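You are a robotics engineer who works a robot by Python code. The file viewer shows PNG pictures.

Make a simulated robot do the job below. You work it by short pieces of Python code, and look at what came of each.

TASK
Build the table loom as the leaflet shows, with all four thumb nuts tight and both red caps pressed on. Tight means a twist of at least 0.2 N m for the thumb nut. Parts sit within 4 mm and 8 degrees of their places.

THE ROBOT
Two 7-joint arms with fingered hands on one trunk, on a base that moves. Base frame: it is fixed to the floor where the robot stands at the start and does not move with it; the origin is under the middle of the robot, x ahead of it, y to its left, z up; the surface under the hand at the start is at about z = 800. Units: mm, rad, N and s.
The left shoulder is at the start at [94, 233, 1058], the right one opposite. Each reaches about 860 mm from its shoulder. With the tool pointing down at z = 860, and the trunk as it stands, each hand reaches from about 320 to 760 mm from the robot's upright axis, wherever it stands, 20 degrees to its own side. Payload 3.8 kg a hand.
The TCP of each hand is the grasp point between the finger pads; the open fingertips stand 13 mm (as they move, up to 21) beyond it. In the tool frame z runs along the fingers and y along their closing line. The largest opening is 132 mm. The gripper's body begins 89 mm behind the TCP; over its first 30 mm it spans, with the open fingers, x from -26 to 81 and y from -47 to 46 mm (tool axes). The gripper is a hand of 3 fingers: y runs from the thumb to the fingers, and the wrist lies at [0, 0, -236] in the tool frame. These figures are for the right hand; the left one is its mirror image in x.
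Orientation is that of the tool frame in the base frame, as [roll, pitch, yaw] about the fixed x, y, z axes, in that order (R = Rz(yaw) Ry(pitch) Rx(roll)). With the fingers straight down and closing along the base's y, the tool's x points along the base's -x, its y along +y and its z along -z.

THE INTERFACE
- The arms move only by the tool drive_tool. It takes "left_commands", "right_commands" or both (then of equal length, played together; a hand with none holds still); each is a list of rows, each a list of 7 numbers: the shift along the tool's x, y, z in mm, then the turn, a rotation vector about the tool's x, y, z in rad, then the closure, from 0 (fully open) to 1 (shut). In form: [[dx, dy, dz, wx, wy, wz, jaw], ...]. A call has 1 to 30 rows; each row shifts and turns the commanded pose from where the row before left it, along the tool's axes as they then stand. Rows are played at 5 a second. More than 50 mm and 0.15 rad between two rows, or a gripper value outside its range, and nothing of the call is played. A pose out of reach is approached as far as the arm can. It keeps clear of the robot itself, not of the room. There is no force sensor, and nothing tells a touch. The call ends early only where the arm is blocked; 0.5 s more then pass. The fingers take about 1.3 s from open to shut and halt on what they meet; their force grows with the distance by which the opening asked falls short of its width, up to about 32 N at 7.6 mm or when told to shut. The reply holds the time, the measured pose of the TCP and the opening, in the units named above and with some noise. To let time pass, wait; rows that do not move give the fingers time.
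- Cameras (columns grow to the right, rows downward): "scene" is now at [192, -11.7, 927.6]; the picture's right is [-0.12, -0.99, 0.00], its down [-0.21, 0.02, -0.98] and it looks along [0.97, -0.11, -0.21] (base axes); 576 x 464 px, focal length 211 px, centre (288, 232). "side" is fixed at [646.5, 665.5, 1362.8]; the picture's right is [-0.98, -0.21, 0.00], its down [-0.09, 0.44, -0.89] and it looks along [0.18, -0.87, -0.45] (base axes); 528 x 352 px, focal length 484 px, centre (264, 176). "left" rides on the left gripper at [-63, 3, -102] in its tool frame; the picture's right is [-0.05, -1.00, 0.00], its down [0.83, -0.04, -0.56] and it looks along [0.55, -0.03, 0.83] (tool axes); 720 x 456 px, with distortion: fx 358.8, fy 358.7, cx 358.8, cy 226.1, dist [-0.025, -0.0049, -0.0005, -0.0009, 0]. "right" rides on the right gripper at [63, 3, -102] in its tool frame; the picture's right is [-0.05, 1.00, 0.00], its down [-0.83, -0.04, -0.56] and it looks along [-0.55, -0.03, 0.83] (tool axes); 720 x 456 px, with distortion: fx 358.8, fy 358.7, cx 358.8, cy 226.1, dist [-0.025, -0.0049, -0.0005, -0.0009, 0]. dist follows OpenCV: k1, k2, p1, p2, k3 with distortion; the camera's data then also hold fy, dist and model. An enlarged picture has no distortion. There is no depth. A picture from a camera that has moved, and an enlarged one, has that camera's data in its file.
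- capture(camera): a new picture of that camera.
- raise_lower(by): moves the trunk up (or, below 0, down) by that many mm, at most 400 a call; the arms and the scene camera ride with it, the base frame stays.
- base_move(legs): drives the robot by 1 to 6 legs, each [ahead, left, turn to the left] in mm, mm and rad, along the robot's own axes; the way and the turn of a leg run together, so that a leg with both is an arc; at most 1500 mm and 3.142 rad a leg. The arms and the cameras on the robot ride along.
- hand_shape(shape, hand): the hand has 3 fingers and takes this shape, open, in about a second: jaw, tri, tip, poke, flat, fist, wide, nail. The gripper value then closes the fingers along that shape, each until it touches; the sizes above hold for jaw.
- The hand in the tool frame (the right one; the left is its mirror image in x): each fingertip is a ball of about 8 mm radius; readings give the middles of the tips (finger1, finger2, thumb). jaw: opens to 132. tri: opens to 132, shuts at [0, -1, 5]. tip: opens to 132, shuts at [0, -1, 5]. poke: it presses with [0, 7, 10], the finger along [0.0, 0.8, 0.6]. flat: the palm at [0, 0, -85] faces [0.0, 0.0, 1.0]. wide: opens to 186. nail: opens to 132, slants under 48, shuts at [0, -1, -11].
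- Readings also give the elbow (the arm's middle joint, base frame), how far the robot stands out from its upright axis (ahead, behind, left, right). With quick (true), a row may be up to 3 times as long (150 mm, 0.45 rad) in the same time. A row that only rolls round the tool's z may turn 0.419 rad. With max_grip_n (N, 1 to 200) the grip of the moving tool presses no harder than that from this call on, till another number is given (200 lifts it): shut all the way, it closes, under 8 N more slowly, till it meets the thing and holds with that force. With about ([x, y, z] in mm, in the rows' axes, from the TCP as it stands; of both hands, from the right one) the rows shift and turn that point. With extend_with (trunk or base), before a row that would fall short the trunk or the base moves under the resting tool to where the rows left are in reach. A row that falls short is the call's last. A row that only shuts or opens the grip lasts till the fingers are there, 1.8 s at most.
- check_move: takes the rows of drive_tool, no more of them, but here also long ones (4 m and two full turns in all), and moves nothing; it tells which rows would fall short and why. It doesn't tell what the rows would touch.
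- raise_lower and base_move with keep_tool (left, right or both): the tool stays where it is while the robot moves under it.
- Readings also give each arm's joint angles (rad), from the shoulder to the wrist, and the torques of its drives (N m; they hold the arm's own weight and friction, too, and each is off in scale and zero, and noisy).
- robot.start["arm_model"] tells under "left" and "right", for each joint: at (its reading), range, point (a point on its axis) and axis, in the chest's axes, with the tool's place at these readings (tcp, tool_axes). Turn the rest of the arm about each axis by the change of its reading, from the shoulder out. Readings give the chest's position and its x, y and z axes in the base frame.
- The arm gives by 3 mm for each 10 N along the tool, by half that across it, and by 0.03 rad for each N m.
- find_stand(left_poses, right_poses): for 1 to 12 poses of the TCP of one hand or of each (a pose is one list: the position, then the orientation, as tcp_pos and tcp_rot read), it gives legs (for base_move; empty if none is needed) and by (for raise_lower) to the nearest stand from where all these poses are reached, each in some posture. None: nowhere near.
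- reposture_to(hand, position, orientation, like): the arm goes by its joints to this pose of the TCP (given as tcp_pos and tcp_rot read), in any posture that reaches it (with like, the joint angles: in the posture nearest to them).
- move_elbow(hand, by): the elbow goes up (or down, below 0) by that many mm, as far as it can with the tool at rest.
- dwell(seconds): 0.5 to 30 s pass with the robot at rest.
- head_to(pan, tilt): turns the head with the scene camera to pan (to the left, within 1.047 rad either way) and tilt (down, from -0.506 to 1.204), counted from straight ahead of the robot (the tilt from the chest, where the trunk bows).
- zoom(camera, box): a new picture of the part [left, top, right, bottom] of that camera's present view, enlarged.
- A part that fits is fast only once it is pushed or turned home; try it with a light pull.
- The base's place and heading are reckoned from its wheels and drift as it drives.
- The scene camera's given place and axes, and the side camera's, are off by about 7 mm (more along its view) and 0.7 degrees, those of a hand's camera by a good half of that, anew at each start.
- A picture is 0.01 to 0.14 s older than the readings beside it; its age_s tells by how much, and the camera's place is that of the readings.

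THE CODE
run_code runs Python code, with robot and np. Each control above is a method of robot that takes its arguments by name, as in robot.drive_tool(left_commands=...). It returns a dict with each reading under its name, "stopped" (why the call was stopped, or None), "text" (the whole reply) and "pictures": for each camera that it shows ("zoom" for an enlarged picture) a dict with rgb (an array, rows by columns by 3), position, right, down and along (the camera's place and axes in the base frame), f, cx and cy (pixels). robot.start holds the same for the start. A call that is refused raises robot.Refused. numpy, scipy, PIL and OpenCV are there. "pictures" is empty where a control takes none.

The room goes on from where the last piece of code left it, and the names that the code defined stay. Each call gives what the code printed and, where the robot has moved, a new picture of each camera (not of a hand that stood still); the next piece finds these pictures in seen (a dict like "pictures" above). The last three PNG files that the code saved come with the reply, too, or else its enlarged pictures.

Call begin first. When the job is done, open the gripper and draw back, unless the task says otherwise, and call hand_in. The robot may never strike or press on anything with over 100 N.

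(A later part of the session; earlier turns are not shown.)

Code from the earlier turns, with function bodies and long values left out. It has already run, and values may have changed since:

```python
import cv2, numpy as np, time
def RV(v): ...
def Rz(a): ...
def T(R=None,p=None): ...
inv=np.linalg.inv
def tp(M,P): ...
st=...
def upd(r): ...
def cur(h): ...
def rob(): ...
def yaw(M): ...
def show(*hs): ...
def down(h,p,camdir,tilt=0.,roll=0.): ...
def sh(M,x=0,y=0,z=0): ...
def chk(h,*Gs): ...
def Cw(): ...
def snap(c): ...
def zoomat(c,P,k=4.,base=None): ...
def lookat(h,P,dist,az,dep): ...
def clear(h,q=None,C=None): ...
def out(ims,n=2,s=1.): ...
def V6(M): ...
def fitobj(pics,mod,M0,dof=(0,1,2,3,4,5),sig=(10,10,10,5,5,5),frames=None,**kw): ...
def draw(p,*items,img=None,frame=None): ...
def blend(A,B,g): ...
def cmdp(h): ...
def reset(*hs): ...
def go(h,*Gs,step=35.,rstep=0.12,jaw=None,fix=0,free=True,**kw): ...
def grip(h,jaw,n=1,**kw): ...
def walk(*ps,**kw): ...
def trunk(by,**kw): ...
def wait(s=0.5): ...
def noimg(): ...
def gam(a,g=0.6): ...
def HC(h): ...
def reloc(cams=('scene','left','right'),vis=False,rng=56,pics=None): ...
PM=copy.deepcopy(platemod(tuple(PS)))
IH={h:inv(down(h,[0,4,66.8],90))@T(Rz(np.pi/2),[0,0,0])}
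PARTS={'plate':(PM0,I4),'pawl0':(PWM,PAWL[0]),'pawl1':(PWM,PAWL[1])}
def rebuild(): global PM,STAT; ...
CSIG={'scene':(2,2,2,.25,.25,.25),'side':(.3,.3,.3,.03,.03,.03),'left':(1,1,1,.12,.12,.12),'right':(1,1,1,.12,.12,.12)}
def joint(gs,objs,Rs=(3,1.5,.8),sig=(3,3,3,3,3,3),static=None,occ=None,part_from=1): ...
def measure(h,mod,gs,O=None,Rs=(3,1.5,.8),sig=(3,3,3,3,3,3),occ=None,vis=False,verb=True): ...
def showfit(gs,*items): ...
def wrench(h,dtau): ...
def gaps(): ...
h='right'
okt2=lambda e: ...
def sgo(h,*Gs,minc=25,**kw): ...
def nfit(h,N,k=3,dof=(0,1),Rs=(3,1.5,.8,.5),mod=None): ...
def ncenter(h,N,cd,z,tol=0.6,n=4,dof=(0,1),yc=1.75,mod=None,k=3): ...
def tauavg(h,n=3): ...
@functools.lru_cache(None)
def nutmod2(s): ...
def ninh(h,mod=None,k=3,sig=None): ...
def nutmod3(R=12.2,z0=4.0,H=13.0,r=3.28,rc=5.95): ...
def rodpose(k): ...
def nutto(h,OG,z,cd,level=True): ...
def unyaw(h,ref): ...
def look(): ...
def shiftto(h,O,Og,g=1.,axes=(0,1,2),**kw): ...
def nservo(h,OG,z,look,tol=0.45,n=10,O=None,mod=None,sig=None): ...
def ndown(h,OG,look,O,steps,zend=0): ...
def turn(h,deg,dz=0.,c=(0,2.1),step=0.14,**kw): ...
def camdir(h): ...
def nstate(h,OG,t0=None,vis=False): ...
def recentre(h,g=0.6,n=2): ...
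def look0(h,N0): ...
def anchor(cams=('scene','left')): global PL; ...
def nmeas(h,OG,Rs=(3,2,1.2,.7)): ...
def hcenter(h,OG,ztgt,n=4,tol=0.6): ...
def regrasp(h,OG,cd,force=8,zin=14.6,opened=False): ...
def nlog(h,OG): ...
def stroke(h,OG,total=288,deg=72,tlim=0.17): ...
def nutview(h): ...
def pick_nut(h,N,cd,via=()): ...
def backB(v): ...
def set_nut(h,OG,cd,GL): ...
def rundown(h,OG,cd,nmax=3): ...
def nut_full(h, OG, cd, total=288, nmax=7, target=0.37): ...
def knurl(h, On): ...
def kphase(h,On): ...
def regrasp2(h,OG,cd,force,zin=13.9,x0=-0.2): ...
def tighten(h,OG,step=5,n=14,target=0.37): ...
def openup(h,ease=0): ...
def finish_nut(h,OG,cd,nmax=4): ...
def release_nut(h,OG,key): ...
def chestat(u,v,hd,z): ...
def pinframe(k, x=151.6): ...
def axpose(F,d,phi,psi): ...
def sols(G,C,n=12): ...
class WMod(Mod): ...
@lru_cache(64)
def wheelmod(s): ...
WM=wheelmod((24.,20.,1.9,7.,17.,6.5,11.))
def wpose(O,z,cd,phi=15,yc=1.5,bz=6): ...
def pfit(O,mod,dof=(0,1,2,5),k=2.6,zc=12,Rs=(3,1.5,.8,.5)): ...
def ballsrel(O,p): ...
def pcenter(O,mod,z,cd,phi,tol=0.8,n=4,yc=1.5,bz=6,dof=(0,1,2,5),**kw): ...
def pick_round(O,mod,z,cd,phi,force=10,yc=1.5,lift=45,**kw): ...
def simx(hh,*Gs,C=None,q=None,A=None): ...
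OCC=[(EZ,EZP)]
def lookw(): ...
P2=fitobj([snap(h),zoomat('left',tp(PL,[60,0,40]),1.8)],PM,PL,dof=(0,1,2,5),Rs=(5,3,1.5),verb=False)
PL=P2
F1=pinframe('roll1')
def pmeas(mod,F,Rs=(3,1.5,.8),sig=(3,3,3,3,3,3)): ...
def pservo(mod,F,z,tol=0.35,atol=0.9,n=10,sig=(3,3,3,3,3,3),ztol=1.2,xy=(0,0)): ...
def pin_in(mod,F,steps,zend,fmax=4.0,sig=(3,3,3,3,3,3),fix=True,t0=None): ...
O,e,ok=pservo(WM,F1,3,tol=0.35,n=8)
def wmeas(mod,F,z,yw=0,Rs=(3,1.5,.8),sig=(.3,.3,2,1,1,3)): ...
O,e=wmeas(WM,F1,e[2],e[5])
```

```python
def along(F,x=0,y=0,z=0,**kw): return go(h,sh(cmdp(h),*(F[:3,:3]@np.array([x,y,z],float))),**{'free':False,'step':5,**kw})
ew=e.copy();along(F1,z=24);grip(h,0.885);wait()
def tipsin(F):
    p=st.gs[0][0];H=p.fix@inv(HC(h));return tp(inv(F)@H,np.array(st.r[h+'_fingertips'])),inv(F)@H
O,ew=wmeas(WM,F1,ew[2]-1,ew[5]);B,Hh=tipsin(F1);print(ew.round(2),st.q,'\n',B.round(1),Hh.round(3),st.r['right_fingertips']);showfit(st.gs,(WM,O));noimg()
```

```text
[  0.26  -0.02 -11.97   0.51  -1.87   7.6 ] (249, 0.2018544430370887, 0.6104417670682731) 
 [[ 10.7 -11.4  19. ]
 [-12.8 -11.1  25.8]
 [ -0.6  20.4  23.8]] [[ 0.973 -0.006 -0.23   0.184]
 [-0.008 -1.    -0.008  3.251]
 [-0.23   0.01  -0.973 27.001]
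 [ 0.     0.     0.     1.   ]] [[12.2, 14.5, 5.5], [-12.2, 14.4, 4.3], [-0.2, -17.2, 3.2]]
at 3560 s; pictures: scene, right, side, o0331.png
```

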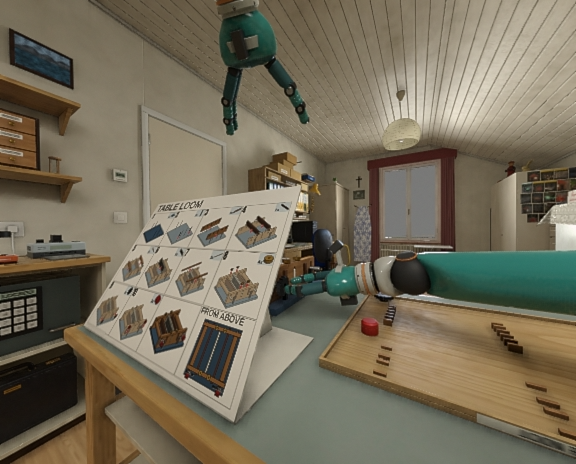

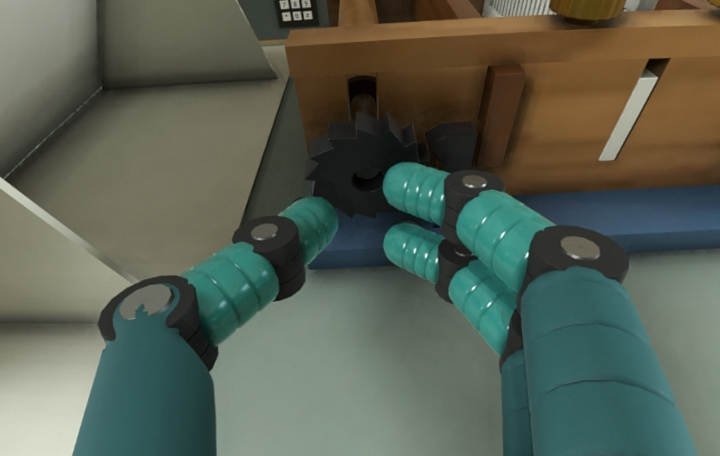

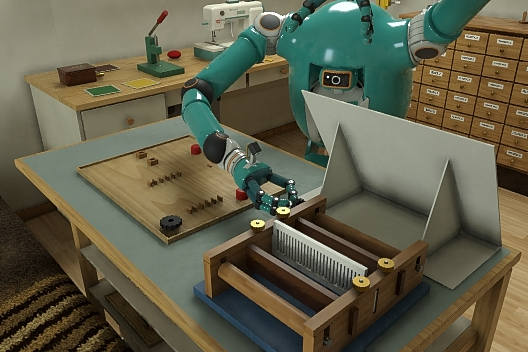

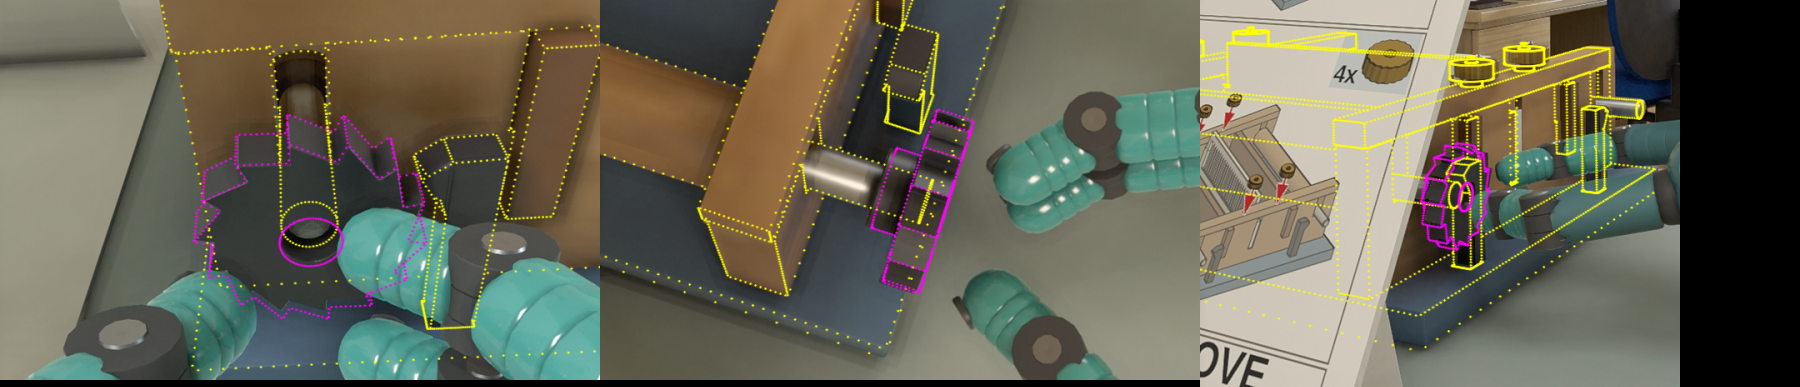

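```python
def wmeas(mod,F,z,yw=0,dz=(-3,0,3),dy=(0,),Rs=(2.2,1.2,.7),sig=(.3,.3,2,.7,.7,3)):
    O=F@T(Rz(np.radians(yw)),[0,0,z]);I0=IH[h].copy();IH[h]=inv(cur(h))@O;st.gs=lookw();IH[h]=I0;best=None
    for d in dz:
      for a in dy:
        for g in st.gs:
            for p in g: p.fix=None
        O1=joint(st.gs,[(mod,O@T(Rz(np.radians(a)),[0,0,d]),sig)],Rs=Rs,occ=OCC)[0]
        sc=st.q[0]*st.q[2]
        if best is None or sc>best[0]: best=(sc,O1,st.q,st.qs,[[p.fix for p in g] for g in st.gs])
    _,O,st.q,st.qs,fx=best
    for g,f in zip(st.gs,fx):
        for p,k in zip(g,f): p.fix=k
    E=inv(F)@O
    return O,np.r_[E[:3,3],np.degrees([-E[1,2],E[0,2]]),np.degrees(yaw(E))]
import time;t_=time.time()
O,ew=wmeas(WM,F1,-14,7);print(ew.round(2),st.q,time.time()-t_)
along(F1,x=0.5,y=-2,z=-5);t0=tauavg(h,2)
def pushw(mod,F,ew,steps,zend,t0,fmax=6,dz=(-2,0.8)):
    for d in steps:
        d=min(d,ew[2]-zend)
        if d<0.6: break
        along(F,z=-d,step=2.5);f=F[:3,:3].T@wrench(h,tauavg(h,2)-t0)[:3]
        O,ew=wmeas(mod,F,ew[2]-d/2,ew[5],dz=(-d/2,d/2));B,Hh=tipsin(F);print('  e',ew.round(1),'tips z',B[:,2].round(1),'xy',Hh[:2,3].round(1),'F',f.round(1),'in=%.2f/%.2f'%(st.q[2],st.qs[2]))
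        if f[2]>fmax: print('  force');break
    return O,ew
O,ew=pushw(WM,F1,ew,[3,3,3,3],-29.3,t0);showfit(st.gs,(WM,O));noimg()
```

```text
[  0.08  -0.   -11.93   0.39  -1.63   7.41] (226, 0.18900620673734006, 0.6371681415929203) 10.179957389831543
  e [  0.2   0.3 -13.6   2.6  -1.5   6.9] tips z [10.9 17.6 15.7] xy [0.9 0.2] F [-0.   0.6  0.8] in=0.74/0.52
  e [  0.2   0.2 -16.7   1.3  -1.3   4.9] tips z [ 7.8 14.6 12.6] xy [0.7 0.2] F [-0.1  0.4  0.9] in=0.66/0.51
  e [  0.    0.3 -19.8   1.2  -0.1   4.6] tips z [ 5.  11.8  9.8] xy [1.  0.3] F [0.3 1.  1.6] in=0.74/0.52
  e [ -0.1   0.2 -22.7   1.1   0.1   6. ] tips z [3.1 9.9 7.9] xy [ 1.3 -0.6] F [0.  0.5 1.1] in=0.70/0.49
at 3579 s; pictures: scene, right, side, o0333.png
```

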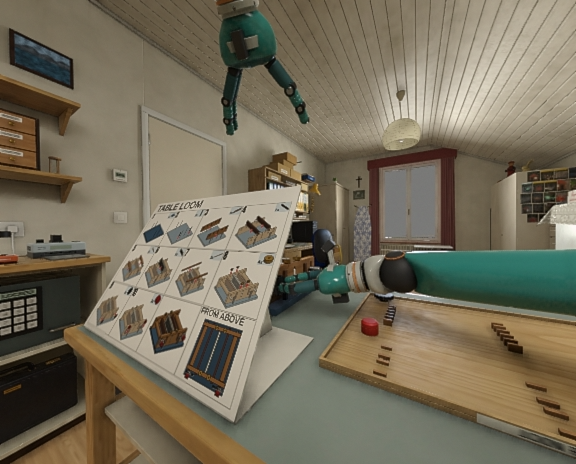

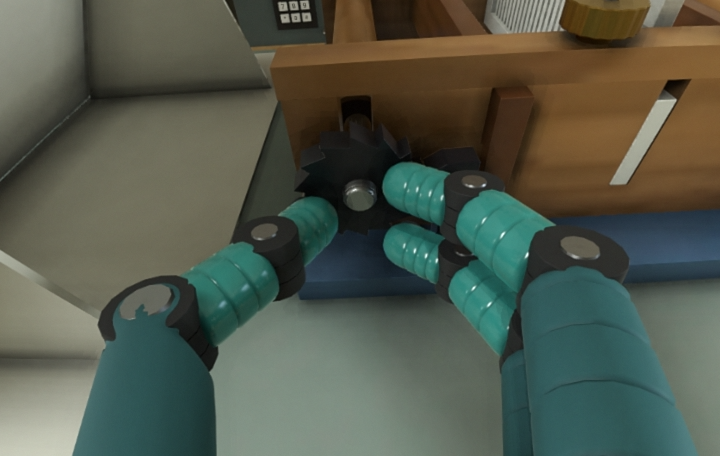

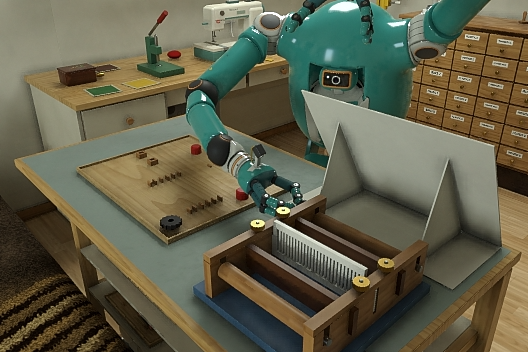

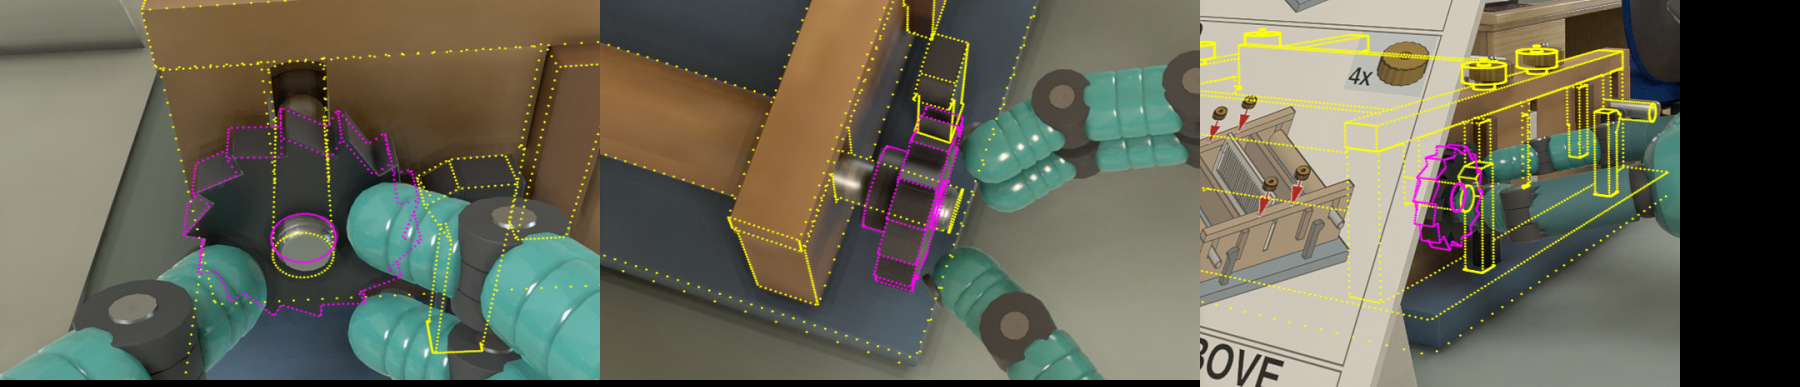

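```python
O,ew=pushw(WM,F1,ew,[3,2,1.5,1.2,1.2],-30.2,t0,fmax=4);print((inv(PL)@O)[:3,3].round(2));showfit(st.gs,(WM,O));noimg()
```

```text
e [  0.1   0.2 -25.3   1.1  -0.1   4.4] tips z [-1.2  5.6  3.6] xy [ 0.5 -0.8] F [-0.   0.6  1.6] in=0.79/0.51
  e [ -0.    0.3 -27.6   1.    0.1   6.3] tips z [-1.8  4.9  3.1] xy [ 1.3 -2. ] F [-0.1  0.7  1.6] in=0.70/0.49
  e [  0.1   0.3 -28.5   1.2  -0.1   4.4] tips z [-4.1  2.7  0.7] xy [-0.4 -0.2] F [0.  1.  1.8] in=0.81/0.50
  e [ -0.1   0.2 -30.    1.    0.4   5.7] tips z [-5.7  1.1 -1. ] xy [ 0.2 -0.1] F [0.3 1.  2.3] in=0.81/0.51
[ 120.56 -117.42   45.89]
at 3593 s; pictures: scene, right, side, o0335.png
```

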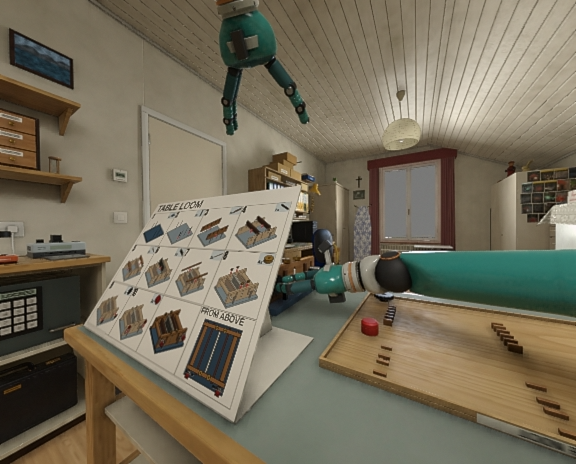

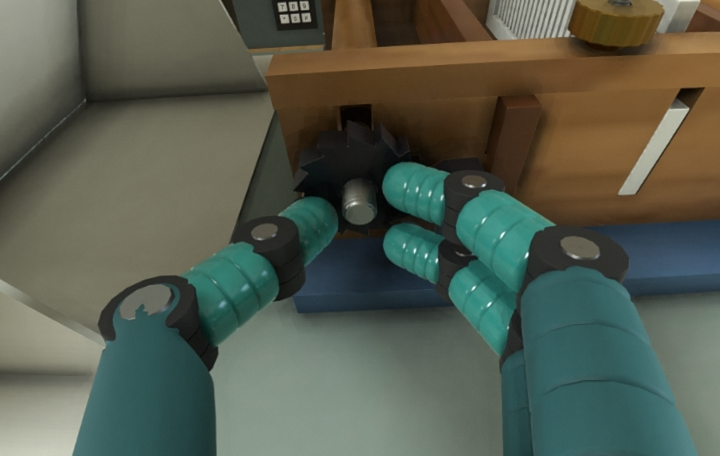

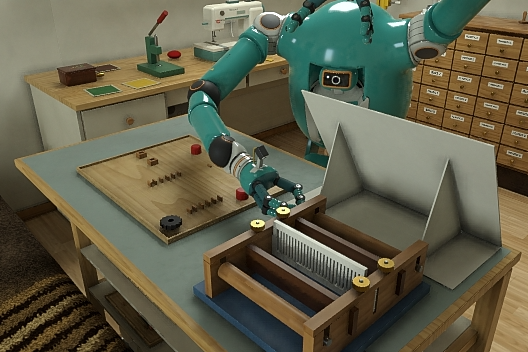

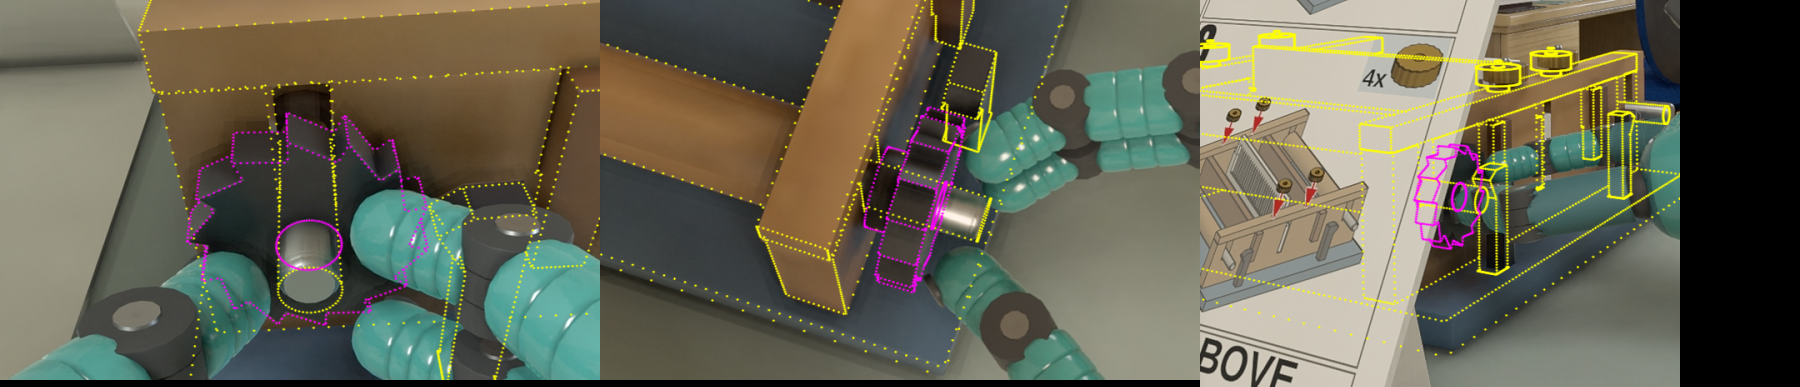

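```python
for i in range(3):
    along(F1,z=-1.2,step=2);f=F1[:3,:3].T@wrench(h,tauavg(h,2)-t0)[:3]
    O,ew=wmeas(WM,F1,ew[2]-0.4,ew[5],dz=(0,));B,Hh=tipsin(F1);print('  e',ew.round(1),'tips z',B[:,2].round(1),'F',f.round(1),'in=%.2f/%.2f'%(st.q[2],st.qs[2]))
    if f[2]>4.5 or ew[2]<-31.2: break
along(F1,z=30);wait();O,ew=wmeas(WM,F1,ew[2],ew[5],dz=(-1,1));print(ew.round(2),(inv(PL)@O)[:3,3].round(2),st.q);showfit(st.gs,(WM,O));noimg()
```

```text
e [  0.1   0.1 -30.1   1.7   1.3   4.7] tips z [-6.2  0.6 -1.5] F [0.  0.7 3.8] in=0.76/0.51
  e [  0.1   0.  -30.3   1.5   1.3   4.3] tips z [-6.6  0.5 -2.5] F [0.2 1.3 6.3] in=0.78/0.51
[  0.04  -0.11 -30.04   1.05  -0.06   1.83] [ 120.5  -117.09   45.99] (219, 0.14130452480138758, 0.7990867579908676)
at 3602 s; pictures: scene, right, side, o0337.png
```

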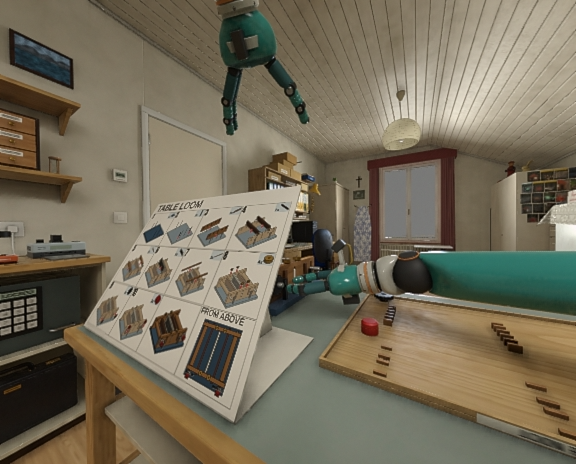

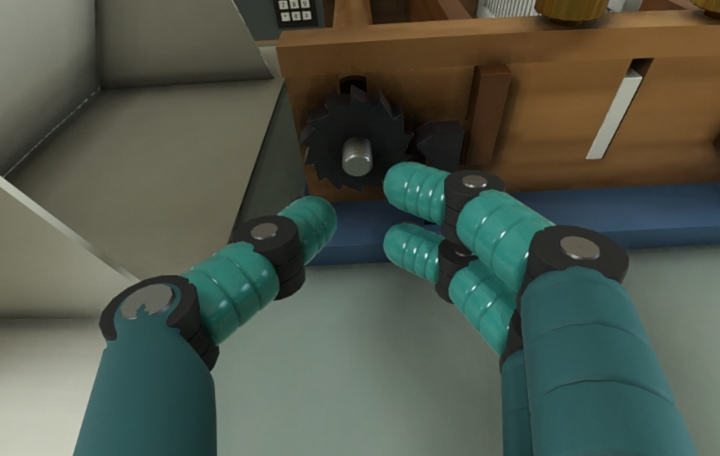

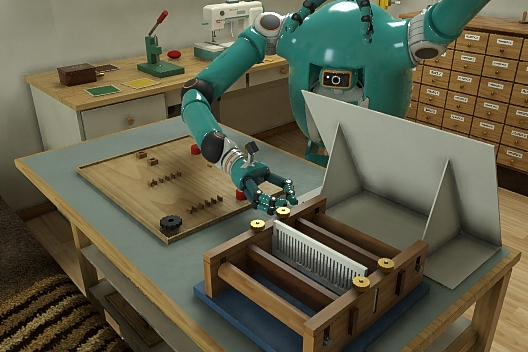

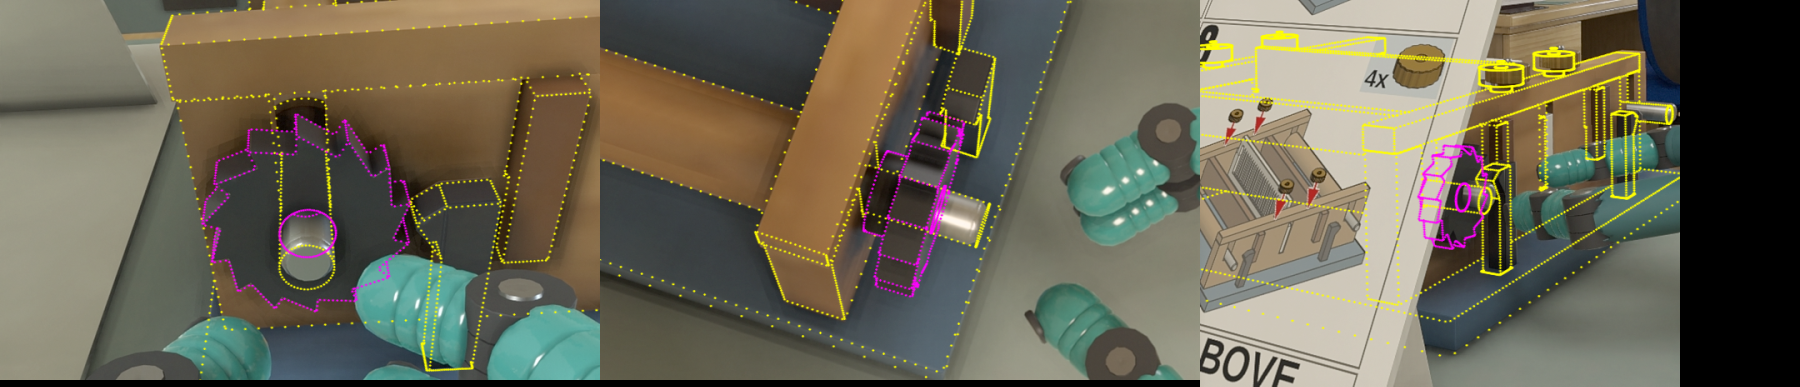

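```python
PARTS['wheel1']=(WM,inv(PL)@O);rebuild()
Gs=[sh(axpose(F1,140,15,0),z=70,y=40),down(h,[620,300,1080],140,35)];simx(h,*Gs);sgo(h,*Gs)
F2=pinframe('roll2')
for (u,hd) in ((540,145),(560,150),(520,140)):
    Cn=chestat(u,-298,hd,1049);print(u,hd)
    D=T(Rz(np.radians(hd)),[u,-298,0])@inv(rob());A=D@cmdp(h);print(A[:3,3].round(0),(D@cmdp('left'))[:3,3].round(0))
    for psi in (0,25.7):
        simx(h,A,down(h,[520,470,900],118,15),down(h,[520,475,818],118,15),down(h,[520,450,950],140,35),sh(axpose(F2,70,15,psi),z=30),axpose(F2,-10,15,psi),C=Cn,A=A)
    for dist,az,dep in ((520,-90,128),(560,-88,128)):
        GL=lookat('left',F2[:3,3],dist,az,dep);print(GL[:3,3].round(0));simx('left',GL,C=Cn,A=D@cmdp('left'))
noimg()
```

```text
err 0.0 clr 75 [ 1.39  1.02 -0.9   1.39  2.42 -0.59  0.39] elb [ 944.  177. 1007.] low 930
   err 0.0 clr 122 [ 1.93  1.4  -0.96  1.89  1.56 -1.37 -0.98] elb [1001.  159. 1173.] low 1023
540 145
[ 178.  195. 1080.] [ -17.  -20. 1207.]
   err 0.0 clr -11 [ 2.08  1.4  -0.91  1.84  1.61 -1.48 -1.01] elb [ 565.  257. 1142.] low 981
   err 0.0 clr -21 [ 1.59  2.07 -1.25  1.58  1.82 -1.21 -1.14] elb [ 761.  208. 1155.] low 972
   err 0.0 clr 157 [ 1.5   2.01 -1.39  1.59  1.8  -0.97 -1.12] elb [ 749.  220. 1142.] low 970
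   err 0.0 clr 162 [ 1.67  2.36 -1.38  1.83  2.01 -0.8  -1.63] elb [ 823.  143. 1181.] low 973
   err 0.1 clr 131 [ 0.73  1.46 -0.23  0.77  2.83 -1.2  -0.03] elb [705. 252. 991.] low 887
   err 0.0 clr 111 [ 0.98  1.33 -0.37  0.71  2.7  -1.11 -0.01] elb [652. 259. 968.] low 861
   err 0.0 clr -11 [ 2.08  1.4  -0.91  1.84  1.61 -1.48 -1.01] elb [ 565.  257. 1142.] low 981
   err 0.0 clr -21 [ 1.59  2.07 -1.25  1.58  1.82 -1.21 -1.14] elb [ 761.  208. 1155.] low 972
   err 0.0 clr 157 [ 1.5   2.01 -1.39  1.59  1.8  -0.97 -1.12] elb [ 749.  220. 1142.] low 970
   err 0.0 clr 162 [ 1.67  2.36 -1.38  1.83  2.01 -0.8  -1.63] elb [ 823.  143. 1181.] low 973
   err 102.8 clr 158 [ 2.86  2.28 -2.54  1.43  2.83 -0.7  -0.37] elb [ 800.  196. 1056.] low 939
   err 164.7 clr 166 [ 2.75  2.11 -2.54  1.59  2.83 -0.43 -0.24] elb [ 773.  215. 1096.] low 952
[ 310.  283. 1182.]
   err 0.1 clr 83 [ 2.68  0.36 -1.48  1.3   1.18 -0.62  2.65] elb [ 178. -210. 1239.] low 992
[ 318.  258. 1213.]
   err 0.1 clr 105 [ 2.75  0.41 -1.46  1.36  1.22 -0.7   2.69] elb [ 181. -228. 1262.] low 993
560 150
[ 156.  161. 1080.] [ -19.  -70. 1207.]
   err 0.0 clr -6 [ 2.08  1.4  -0.91  1.84  1.61 -1.48 -1.01] elb [ 537.  258. 1142.] low 981
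   err 0.0 clr -19 [ 1.59  2.17 -1.32  1.61  1.86 -1.16 -1.15] elb [ 759.  207. 1167.] low 972
   err 0.0 clr 154 [ 1.53  2.1  -1.48  1.62  1.84 -0.92 -1.12] elb [ 745.  221. 1154.] low 971
   err 0.0 clr 158 [ 1.72  2.45 -1.46  1.84  2.   -0.8  -1.62] elb [ 824.  144. 1180.] low 974
   err 90.5 clr 142 [ 2.89  2.32 -2.54  1.28  2.83 -0.89  0.03] elb [ 781.  213. 1045.] low 932
   err 150.9 clr 160 [ 2.79  2.2  -2.54  1.47  2.83 -0.61  0.13] elb [ 765.  224. 1076.] low 945
   err 0.0 clr -6 [ 2.08  1.4  -0.91  1.84  1.61 -1.48 -1.01] elb [ 537.  258. 1142.] low 981
   err 0.0 clr -19 [ 1.59  2.17 -1.32  1.61  1.86 -1.16 -1.15] elb [ 759.  207. 1167.] low 972
   err 0.0 clr 154 [ 1.53  2.1  -1.48  1.62  1.84 -0.92 -1.12] elb [ 745.  221. 1154.] low 971
   err 0.0 clr 158 [ 1.72  2.45 -1.46  1.84  2.   -0.8  -1.62] elb [ 824.  144. 1180.] low 974
   err 72.3 clr 153 [ 2.9   2.36 -2.54  1.34  2.83 -0.77 -0.42] elb [ 787.  208. 1035.] low 921
   err 137.7 clr 161 [ 2.78  2.22 -2.54  1.53  2.83 -0.49 -0.3 ] elb [ 770.  222. 1073.] low 937
[ 310.  283. 1182.]
   err 0.0 clr 82 [ 2.67  0.27 -1.45  1.18  1.3  -0.56  2.48] elb [ 209. -221. 1228.] low 992
[ 318.  258. 1213.]
   err 0.1 clr 106 [ 2.74  0.33 -1.43  1.26  1.3  -0.64  2.55] elb [ 211. -240. 1253.] low 993
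520 140
[ 202.  225. 1080.] [ -11.   28. 1207.]
   err 0.0 clr -19 [ 2.08  1.4  -0.91  1.84  1.61 -1.48 -1.01] elb [ 594.  253. 1142.] low 981
   err 0.1 clr 6 [ 1.6   1.97 -1.18  1.55  1.77 -1.26 -1.15] elb [ 763.  207. 1142.] low 972
   err 0.0 clr 161 [ 1.5   1.91 -1.3   1.56  1.76 -1.03 -1.13] elb [ 752.  218. 1127.] low 970
   err 0.0 clr 167 [ 1.62  2.27 -1.29  1.8   2.01 -0.81 -1.64] elb [ 822.  140. 1178.] low 972
   err 0.1 clr 125 [ 0.99  1.43 -0.47  0.7   2.83 -1.24 -0.04] elb [694. 249. 995.] low 893
   err 0.0 clr 102 [ 1.17  1.27 -0.56  0.64  2.72 -1.14 -0.03] elb [640. 255. 971.] low 860
   err 0.0 clr -19 [ 2.08  1.4  -0.91  1.84  1.61 -1.48 -1.01] elb [ 594.  253. 1142.] low 981
   err 0.1 clr 6 [ 1.6   1.97 -1.18  1.55  1.77 -1.26 -1.15] elb [ 763.  207. 1142.] low 972
   err 0.0 clr 161 [ 1.5   1.91 -1.3   1.56  1.76 -1.03 -1.13] elb [ 752.  218. 1127.] low 970
   err 0.0 clr 167 [ 1.62  2.27 -1.29  1.8   2.01 -0.81 -1.64] elb [ 822.  140. 1178.] low 972
   err 0.1 clr 150 [ 0.72  1.45 -0.23  0.94  2.83 -1.   -0.45] elb [733. 234. 987.] low 883
   err 0.0 clr 125 [ 0.96  1.31 -0.38  0.9   2.7  -0.9  -0.42] elb [681. 245. 960.] low 855
[ 310.  283. 1182.]
   err 0.1 clr 85 [ 2.69  0.43 -1.5   1.4   1.1  -0.69  2.78] elb [ 152. -195. 1247.] low 992
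[ 318.  258. 1213.]
   err 0.0 clr 106 [ 2.77  0.47 -1.48  1.45  1.16 -0.77  2.8 ] elb [ 159. -212. 1272.] low 994
at 3608 s; pictures: scene, right, side
```

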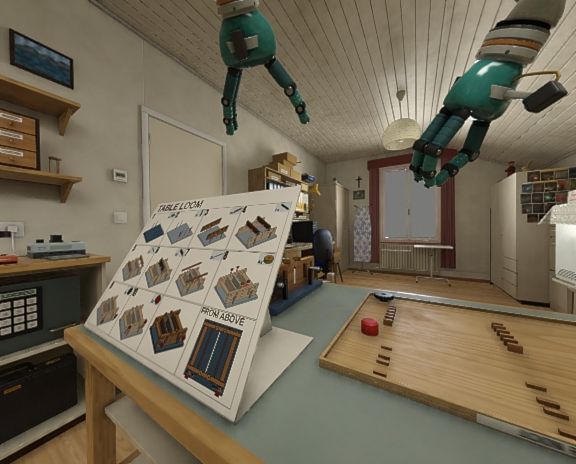

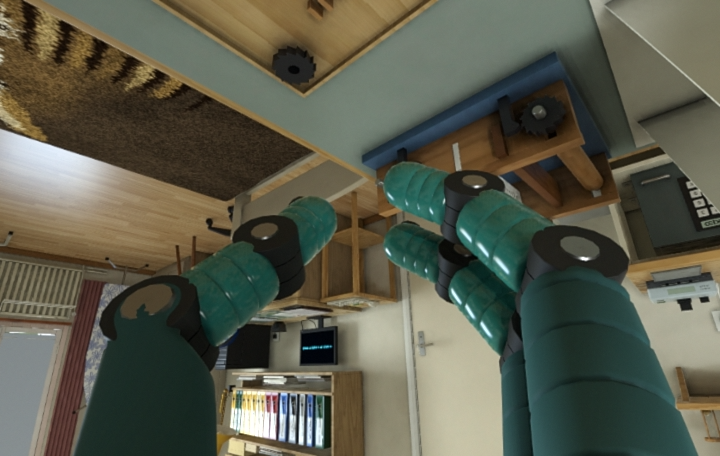

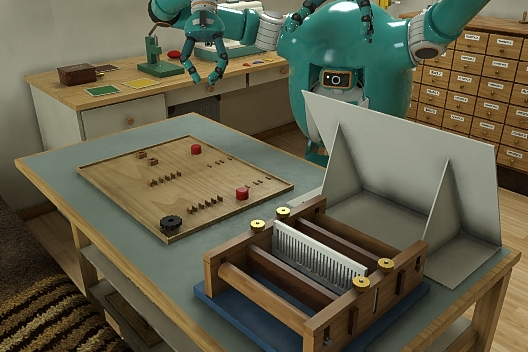

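```python
def restand(u,v,hd,GR,GLn=None,minc=50):
    B0=rob();B1=T(Rz(np.radians(hd)),[u,v,0]);D=B1@inv(B0);A=inv(D)@GR
    sgo(h,A)
    if GLn is not None: sgo('left',inv(D)@GLn)
    Cr=inv(B0)@Cw();cl=[]
    for t in np.linspace(0,1,12):
        Bt=blend(B0,B1,t) if 0<t<1 else (B0 if t==0 else B1);cl.append([clear(hh,np.array(st.r[hh+'_joint angles']),Bt@Cr) for hh in ('right','left')])
    print('clearance on the way',np.min(cl,0))
    if np.min(cl)<minc: raise Exception('too near')
    walk((u,v,hd));reset('right','left')
D=T(Rz(np.radians(140)),[520,-298,0])@inv(rob());GR=down(h,[640,330,1060],125,20);simx(h,inv(D)@GR)
restand(520,-300,140,GR);r=upd(robot.head_to(pan=-0.9,tilt=0.0));reloc(rng=16);show();noimg()
```

```text
err 0.0 clr 174 [ 1.85  2.54 -1.2   2.01  1.95 -1.44 -1.32] elb [1175. -137. 1209.] low 1021
clearance on the way [171.769 105.006]
reloc dx -2.1 dy 1.2 da -0.39 n=355 med=1.06 in=0.21 peak 1.30
robot [ 528. -294.] 139.6 chest z 1092.1 out [647.0, 280.0, 442.0, 618.0] t 3615.1
left [  -3.2   31.3 1206.8] x [ 0.45  -0.501 -0.739] z [-0.492  0.552 -0.673] w 131.8 q [ 2.69  1.11 -1.66  1.69  1.54 -1.22  2.64] elb [  62. -389. 1316.]
right [ 652.2  332.9 1063. ] x [ 0.534 -0.773 -0.343] z [-0.195  0.282 -0.939] w 14.7 q [ 1.82  2.53 -1.2   1.99  1.96 -1.42 -1.34] elb [ 895.   49. 1218.]
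at 3615 s; pictures: scene, right, left, side
```

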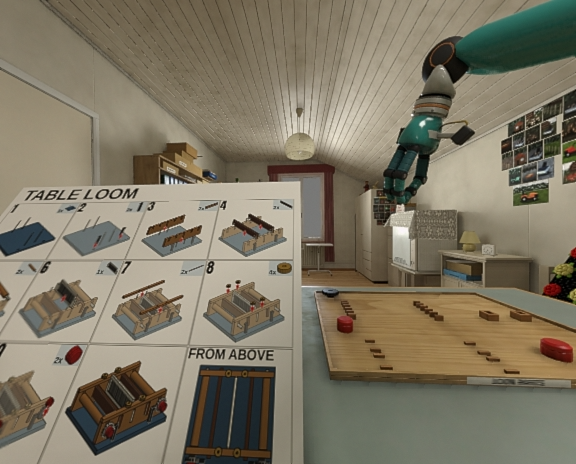

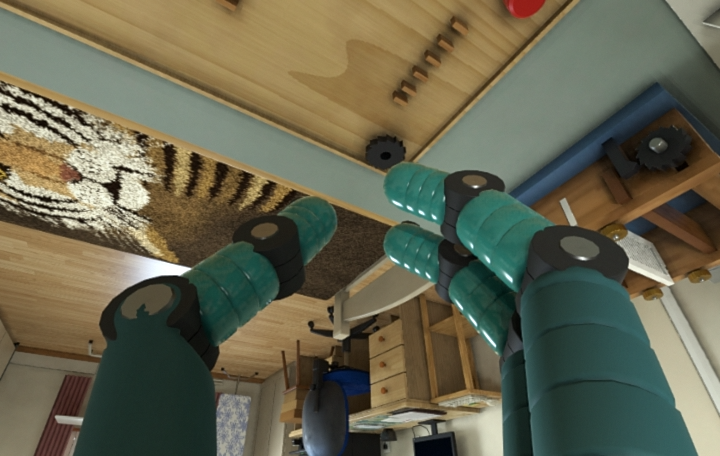

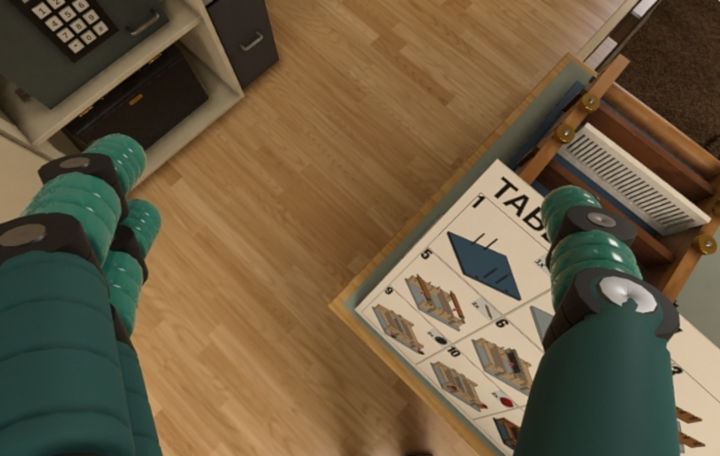

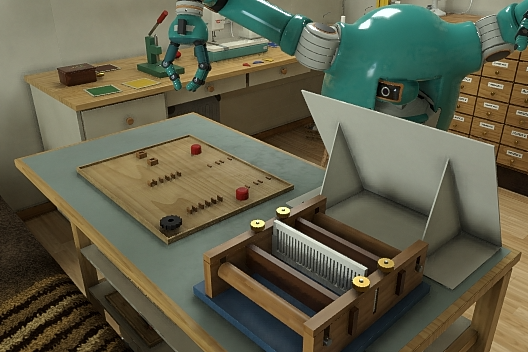

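```python
GL=lookat('left',F2[:3,3],540,-88,127);print(GL[:3,3]);simx('left',sh(GL,z=30,y=-80,x=-100),GL);sgo('left',sh(GL,z=30,y=-80,x=-100),GL)
WB=T(np.eye(3),[520,475,808.4])
sgo(h,down(h,[560,440,980],118,15),jaw=0.58)
trunk(1049-st.r['chest position'][2],keep_tool='both')
sgo(h,wpose(WB,60,118,bz=4.8));wait();show()
p=zoomat(h,tp(WB,[0,0,12]),2.4);out([draw(p,(WM,WB),img=gam(p.rgb,.7))],1,1.3);noimg()
```

```text
[ 318.153  275.958 1201.866]
   err 0.0 clr 123 [ 2.59  0.81 -1.52  1.72  1.15 -0.67  2.73] elb [  86. -292. 1302.] low 1037
   err 0.0 clr 113 [ 2.6   0.43 -1.51  1.45  1.03 -0.73  2.87] elb [ 160. -196. 1288.] low 1037
robot [ 528. -294.] 139.6 chest z 1049.8 out [603.0, 280.0, 300.0, 652.0] t 3623.4
left [ 317.3  275.9 1201.2] x [ 0.013 -0.334 -0.942] z [-0.035  0.942 -0.334] w 131.8 q [ 2.6   0.42 -1.29  1.4   1.07 -0.89  2.66] elb [ 147. -181. 1225.]
right [524.3 476.8 872.4] x [ 0.452 -0.854 -0.259] z [-0.119  0.23  -0.966] w 54.9 q [ 1.62  1.93 -1.27  1.55  1.75 -1.19 -1.14] elb [ 762.  218. 1133.]
at 3623 s; pictures: scene, right, left, side, o0341.png
```

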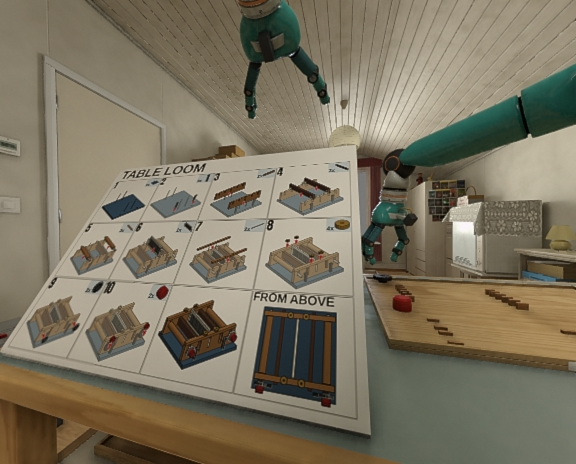

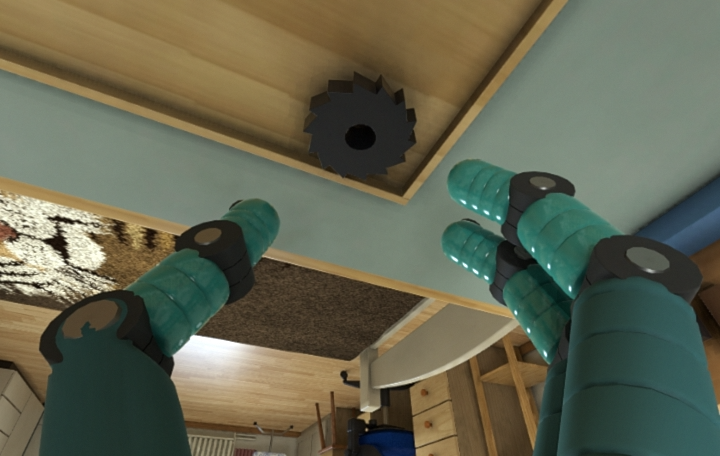

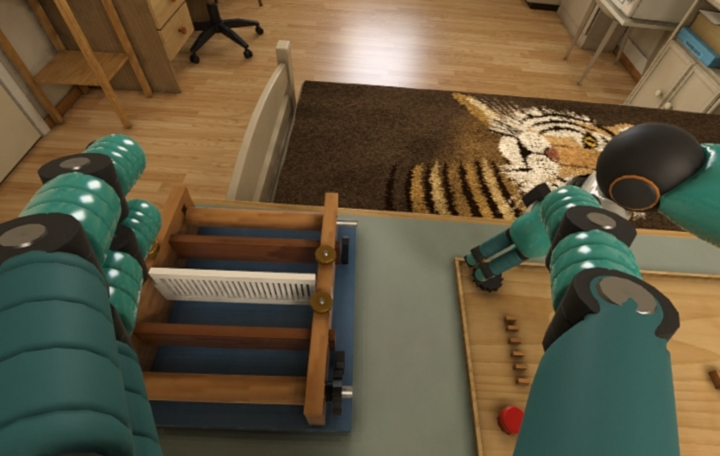

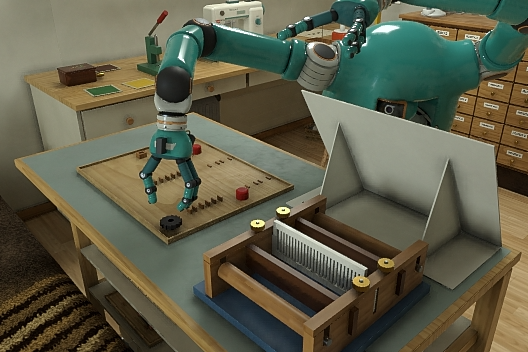

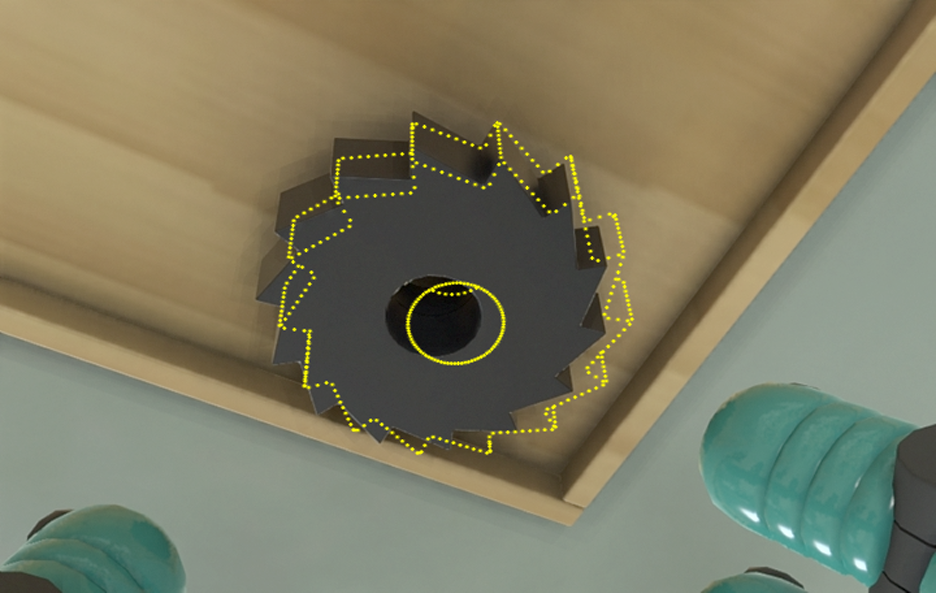

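```python
c=p.onz(433/1.3,315/1.3,825.4);best=None
for a in np.arange(0,25,3.):
    M=fitobj([p],WM,T(Rz(np.radians(a)),[c[0],c[1],808.4]),dof=(0,1,2,5),Rs=(2,1.2,.7),verb=False)
    if best is None or st.q[0]*st.q[2]>best[0]: best=(st.q[0]*st.q[2],M,st.q)
WB=best[1];print(V6(WB).round(2),best[2])
zt=WB[2,3]+5.6
for q_ in ((563,498),(0,302),(920,0),(300,400),(740,250)): print(p.onz(q_[0]/1.3,q_[1]/1.3,zt).round(1))
print([(round((np.degrees(yaw(WB))+k*360/14-180)%360,1)) for k in range(9,14)])
out([draw(p,(WM,WB),img=gam(p.rgb,.7))],1,1.3);noimg()
```

```text
[523.08 475.56 807.9    0.     0.    18.11] (136, 0.08347260597877125, 0.9705882352941176)
[483.4 506.8 813.5]
[578.  506.4 813.5]
[485.9 418.6 813.5]
[532.1 505.4 813.5]
[485.  454.6 813.5]
[np.float64(69.5), np.float64(95.3), np.float64(121.0), np.float64(146.7), np.float64(172.4)]
at 3623 s; pictures: o0343.png
```

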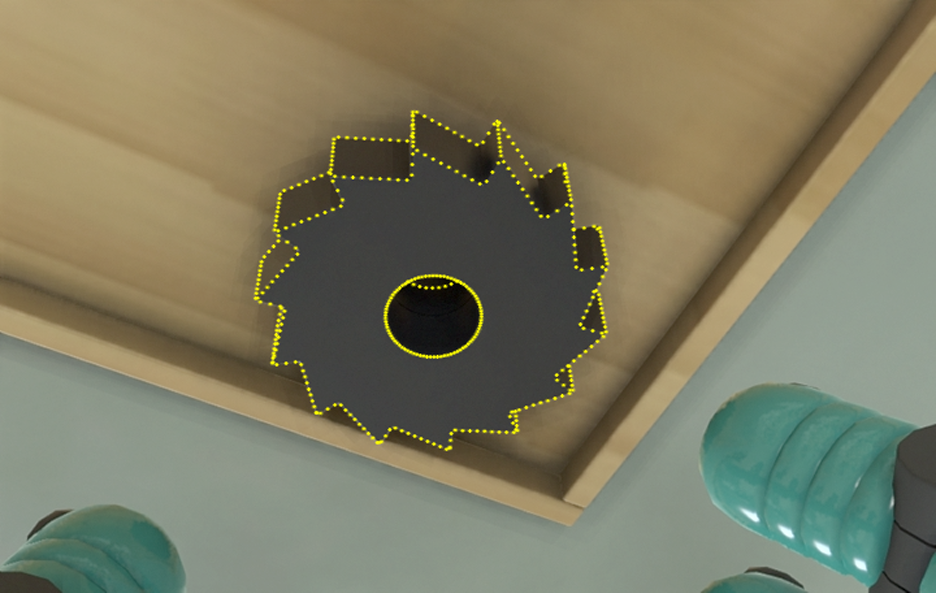

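```python
WB=WB@T(Rz(11*2*np.pi/14),[0,0,0]);cdw=np.degrees(yaw(WB))%360-180;print(cdw)
sgo(h,wpose(WB,38,cdw,bz=4.8));WB,p=pcenter(WB,WM,30,cdw,15,bz=4.8,n=2)
ims=pick_round(WB,WM,12.5,cdw,15);out(ims[:2],2);noimg()
```

```text
120.9694644520057
  off [-1.32 -0.65 -7.66] part z 808.5 n=130 med=0.07 in=1.00
  off [1.65 1.45 0.7 ] part z 808.7 n=130 med=0.07 in=1.00
  off [ 1.62  1.45 -8.92] part z 808.6 n=130 med=0.06 in=0.99
  off [-0.08  0.14  0.48] part z 808.4 n=128 med=0.06 in=1.00
  off [-0.1   0.11 -5.09] part z 808.5 n=128 med=0.06 in=0.99
  off [0.04 0.05 0.4 ] part z 809.1 n=128 med=0.05 in=0.98
  off [-0.06  0.04 -2.18] part z 809.1 n=128 med=0.06 in=0.99
  off [-0.1  -0.06 -0.81] part z 808.5 n=128 med=0.06 in=0.98
  off [-0.08 -0.04  0.28] part z 809.2 n=128 med=0.05 in=0.99
force [-0.7  1.  -0.1] [[ 11.1 -34.4   7.7]
 [-11.8 -34.8  15. ]
 [  0.1  38.4  12.2]]
moved [-0.3 -0.8  0.   0.6  0.8  0. ] (100, 0.05425375059456425, 1.0) [[ 11.  -26.1   7.9]
 [-11.6 -25.5  15.1]
 [ -0.   29.1  13. ]]
in hand [ 0.   0.   0.   0.1  0.  -0. ] [ 2.9  2.4 16.6] [-0.245  0.009 -0.969] (101, 0.049569852197987214, 0.9801980198019802)
at 3643 s; pictures: scene, right, side, o0345.png
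```

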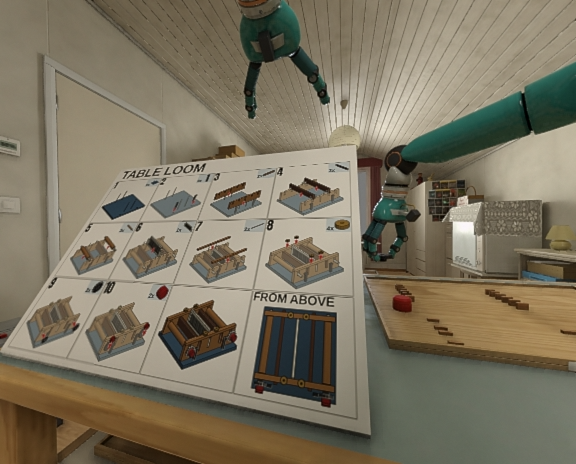

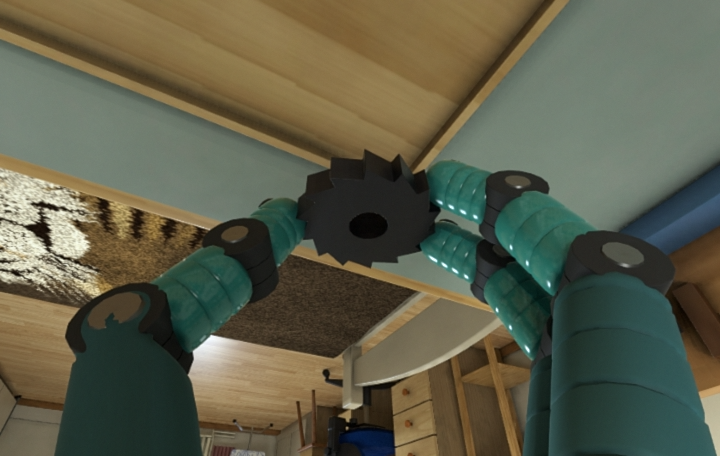

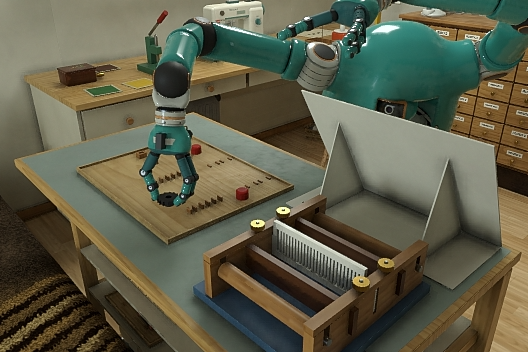

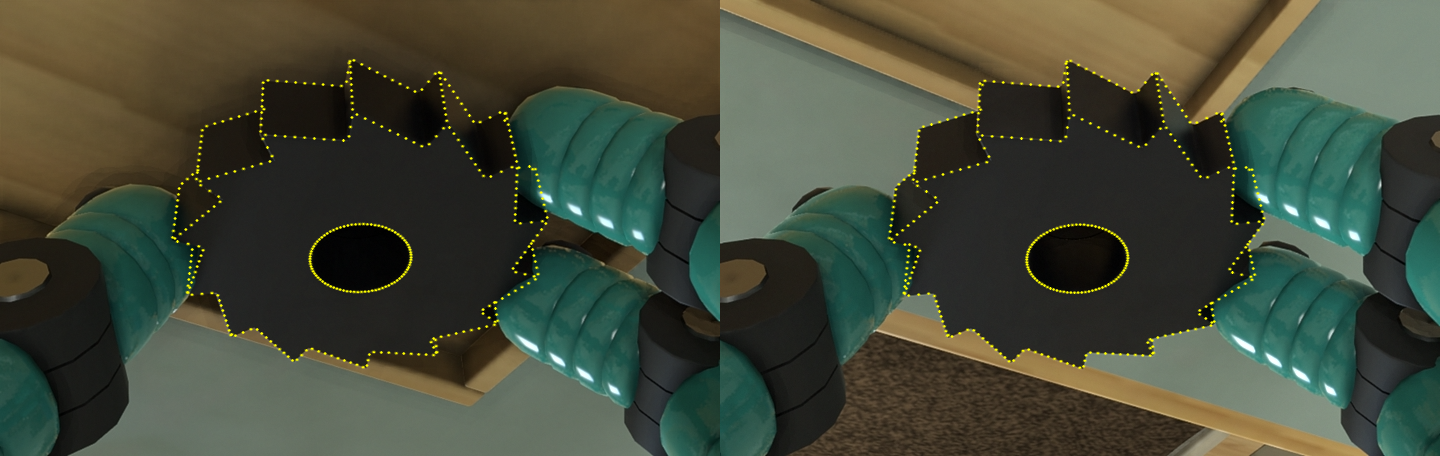

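```python
for psi in (0,25.7):
    path=[down(h,[510,470,930],135,28),down(h,[470,500,925],160,55),sh(axpose(F2,80,14,psi),z=20),axpose(F2,70,14,psi)]
    simx(h,*path,axpose(F2,-12,14,psi));print(chk(h,*path,axpose(F2,-12,14,psi)))
noimg()
```

```text
err 0.0 clr 171 [ 1.62  2.1  -1.23  1.69  1.87 -0.98 -1.45] elb [ 801.  182. 1160.] low 973
   err 0.0 clr 171 [ 1.9   2.08 -1.76  1.52  2.8  -0.6  -2.73] elb [ 805.  187. 1138.] low 978
   err 0.1 clr 135 [ 0.96  1.4  -0.44  0.7   2.83 -1.24 -0.06] elb [705. 250. 985.] low 876
   err 0.0 clr 134 [ 0.99  1.35 -0.46  0.67  2.81 -1.23 -0.09] elb [693. 250. 973.] low 855
   err 0.0 clr 109 [ 1.17  1.25 -0.55  0.65  2.71 -1.12 -0.03] elb [647. 257. 967.] low 854
right hand would fall short: row 3 (row 3: joint 5 at its end (1 is at the shoulder); short by 6.0 mm and 0.227 rad; another posture of the arm reaches the last pose; with extend_with the robot looks for a place from which the rows are in reach)
   err 0.0 clr 171 [ 1.62  2.1  -1.23  1.69  1.87 -0.98 -1.45] elb [ 801.  182. 1160.] low 973
   err 0.0 clr 171 [ 1.9   2.08 -1.76  1.52  2.8  -0.6  -2.73] elb [ 805.  187. 1138.] low 978
   err 143.8 clr 171 [ 2.83  2.21 -2.54  1.53  2.83 -0.63 -0.34] elb [ 823.  182. 1073.] low 951
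   err 162.4 clr 183 [ 2.79  2.19 -2.54  1.57  2.83 -0.58 -0.33] elb [ 821.  184. 1079.] low 946
   err 199.5 clr 174 [ 2.73  1.95 -2.54  1.66  2.83 -0.33 -0.16] elb [ 771.  213. 1128.] low 971
right hand would fall short: row 3, 4, 5, 6, 7 (row 3: joint 3, 5 at its end (1 is at the shoulder); short by 10.0 mm and 0.279 rad; another posture of the arm reaches the last pose; with extend_with the robot looks for a place from which the rows are in reach)
at 3643 s; pictures: scene, side
```

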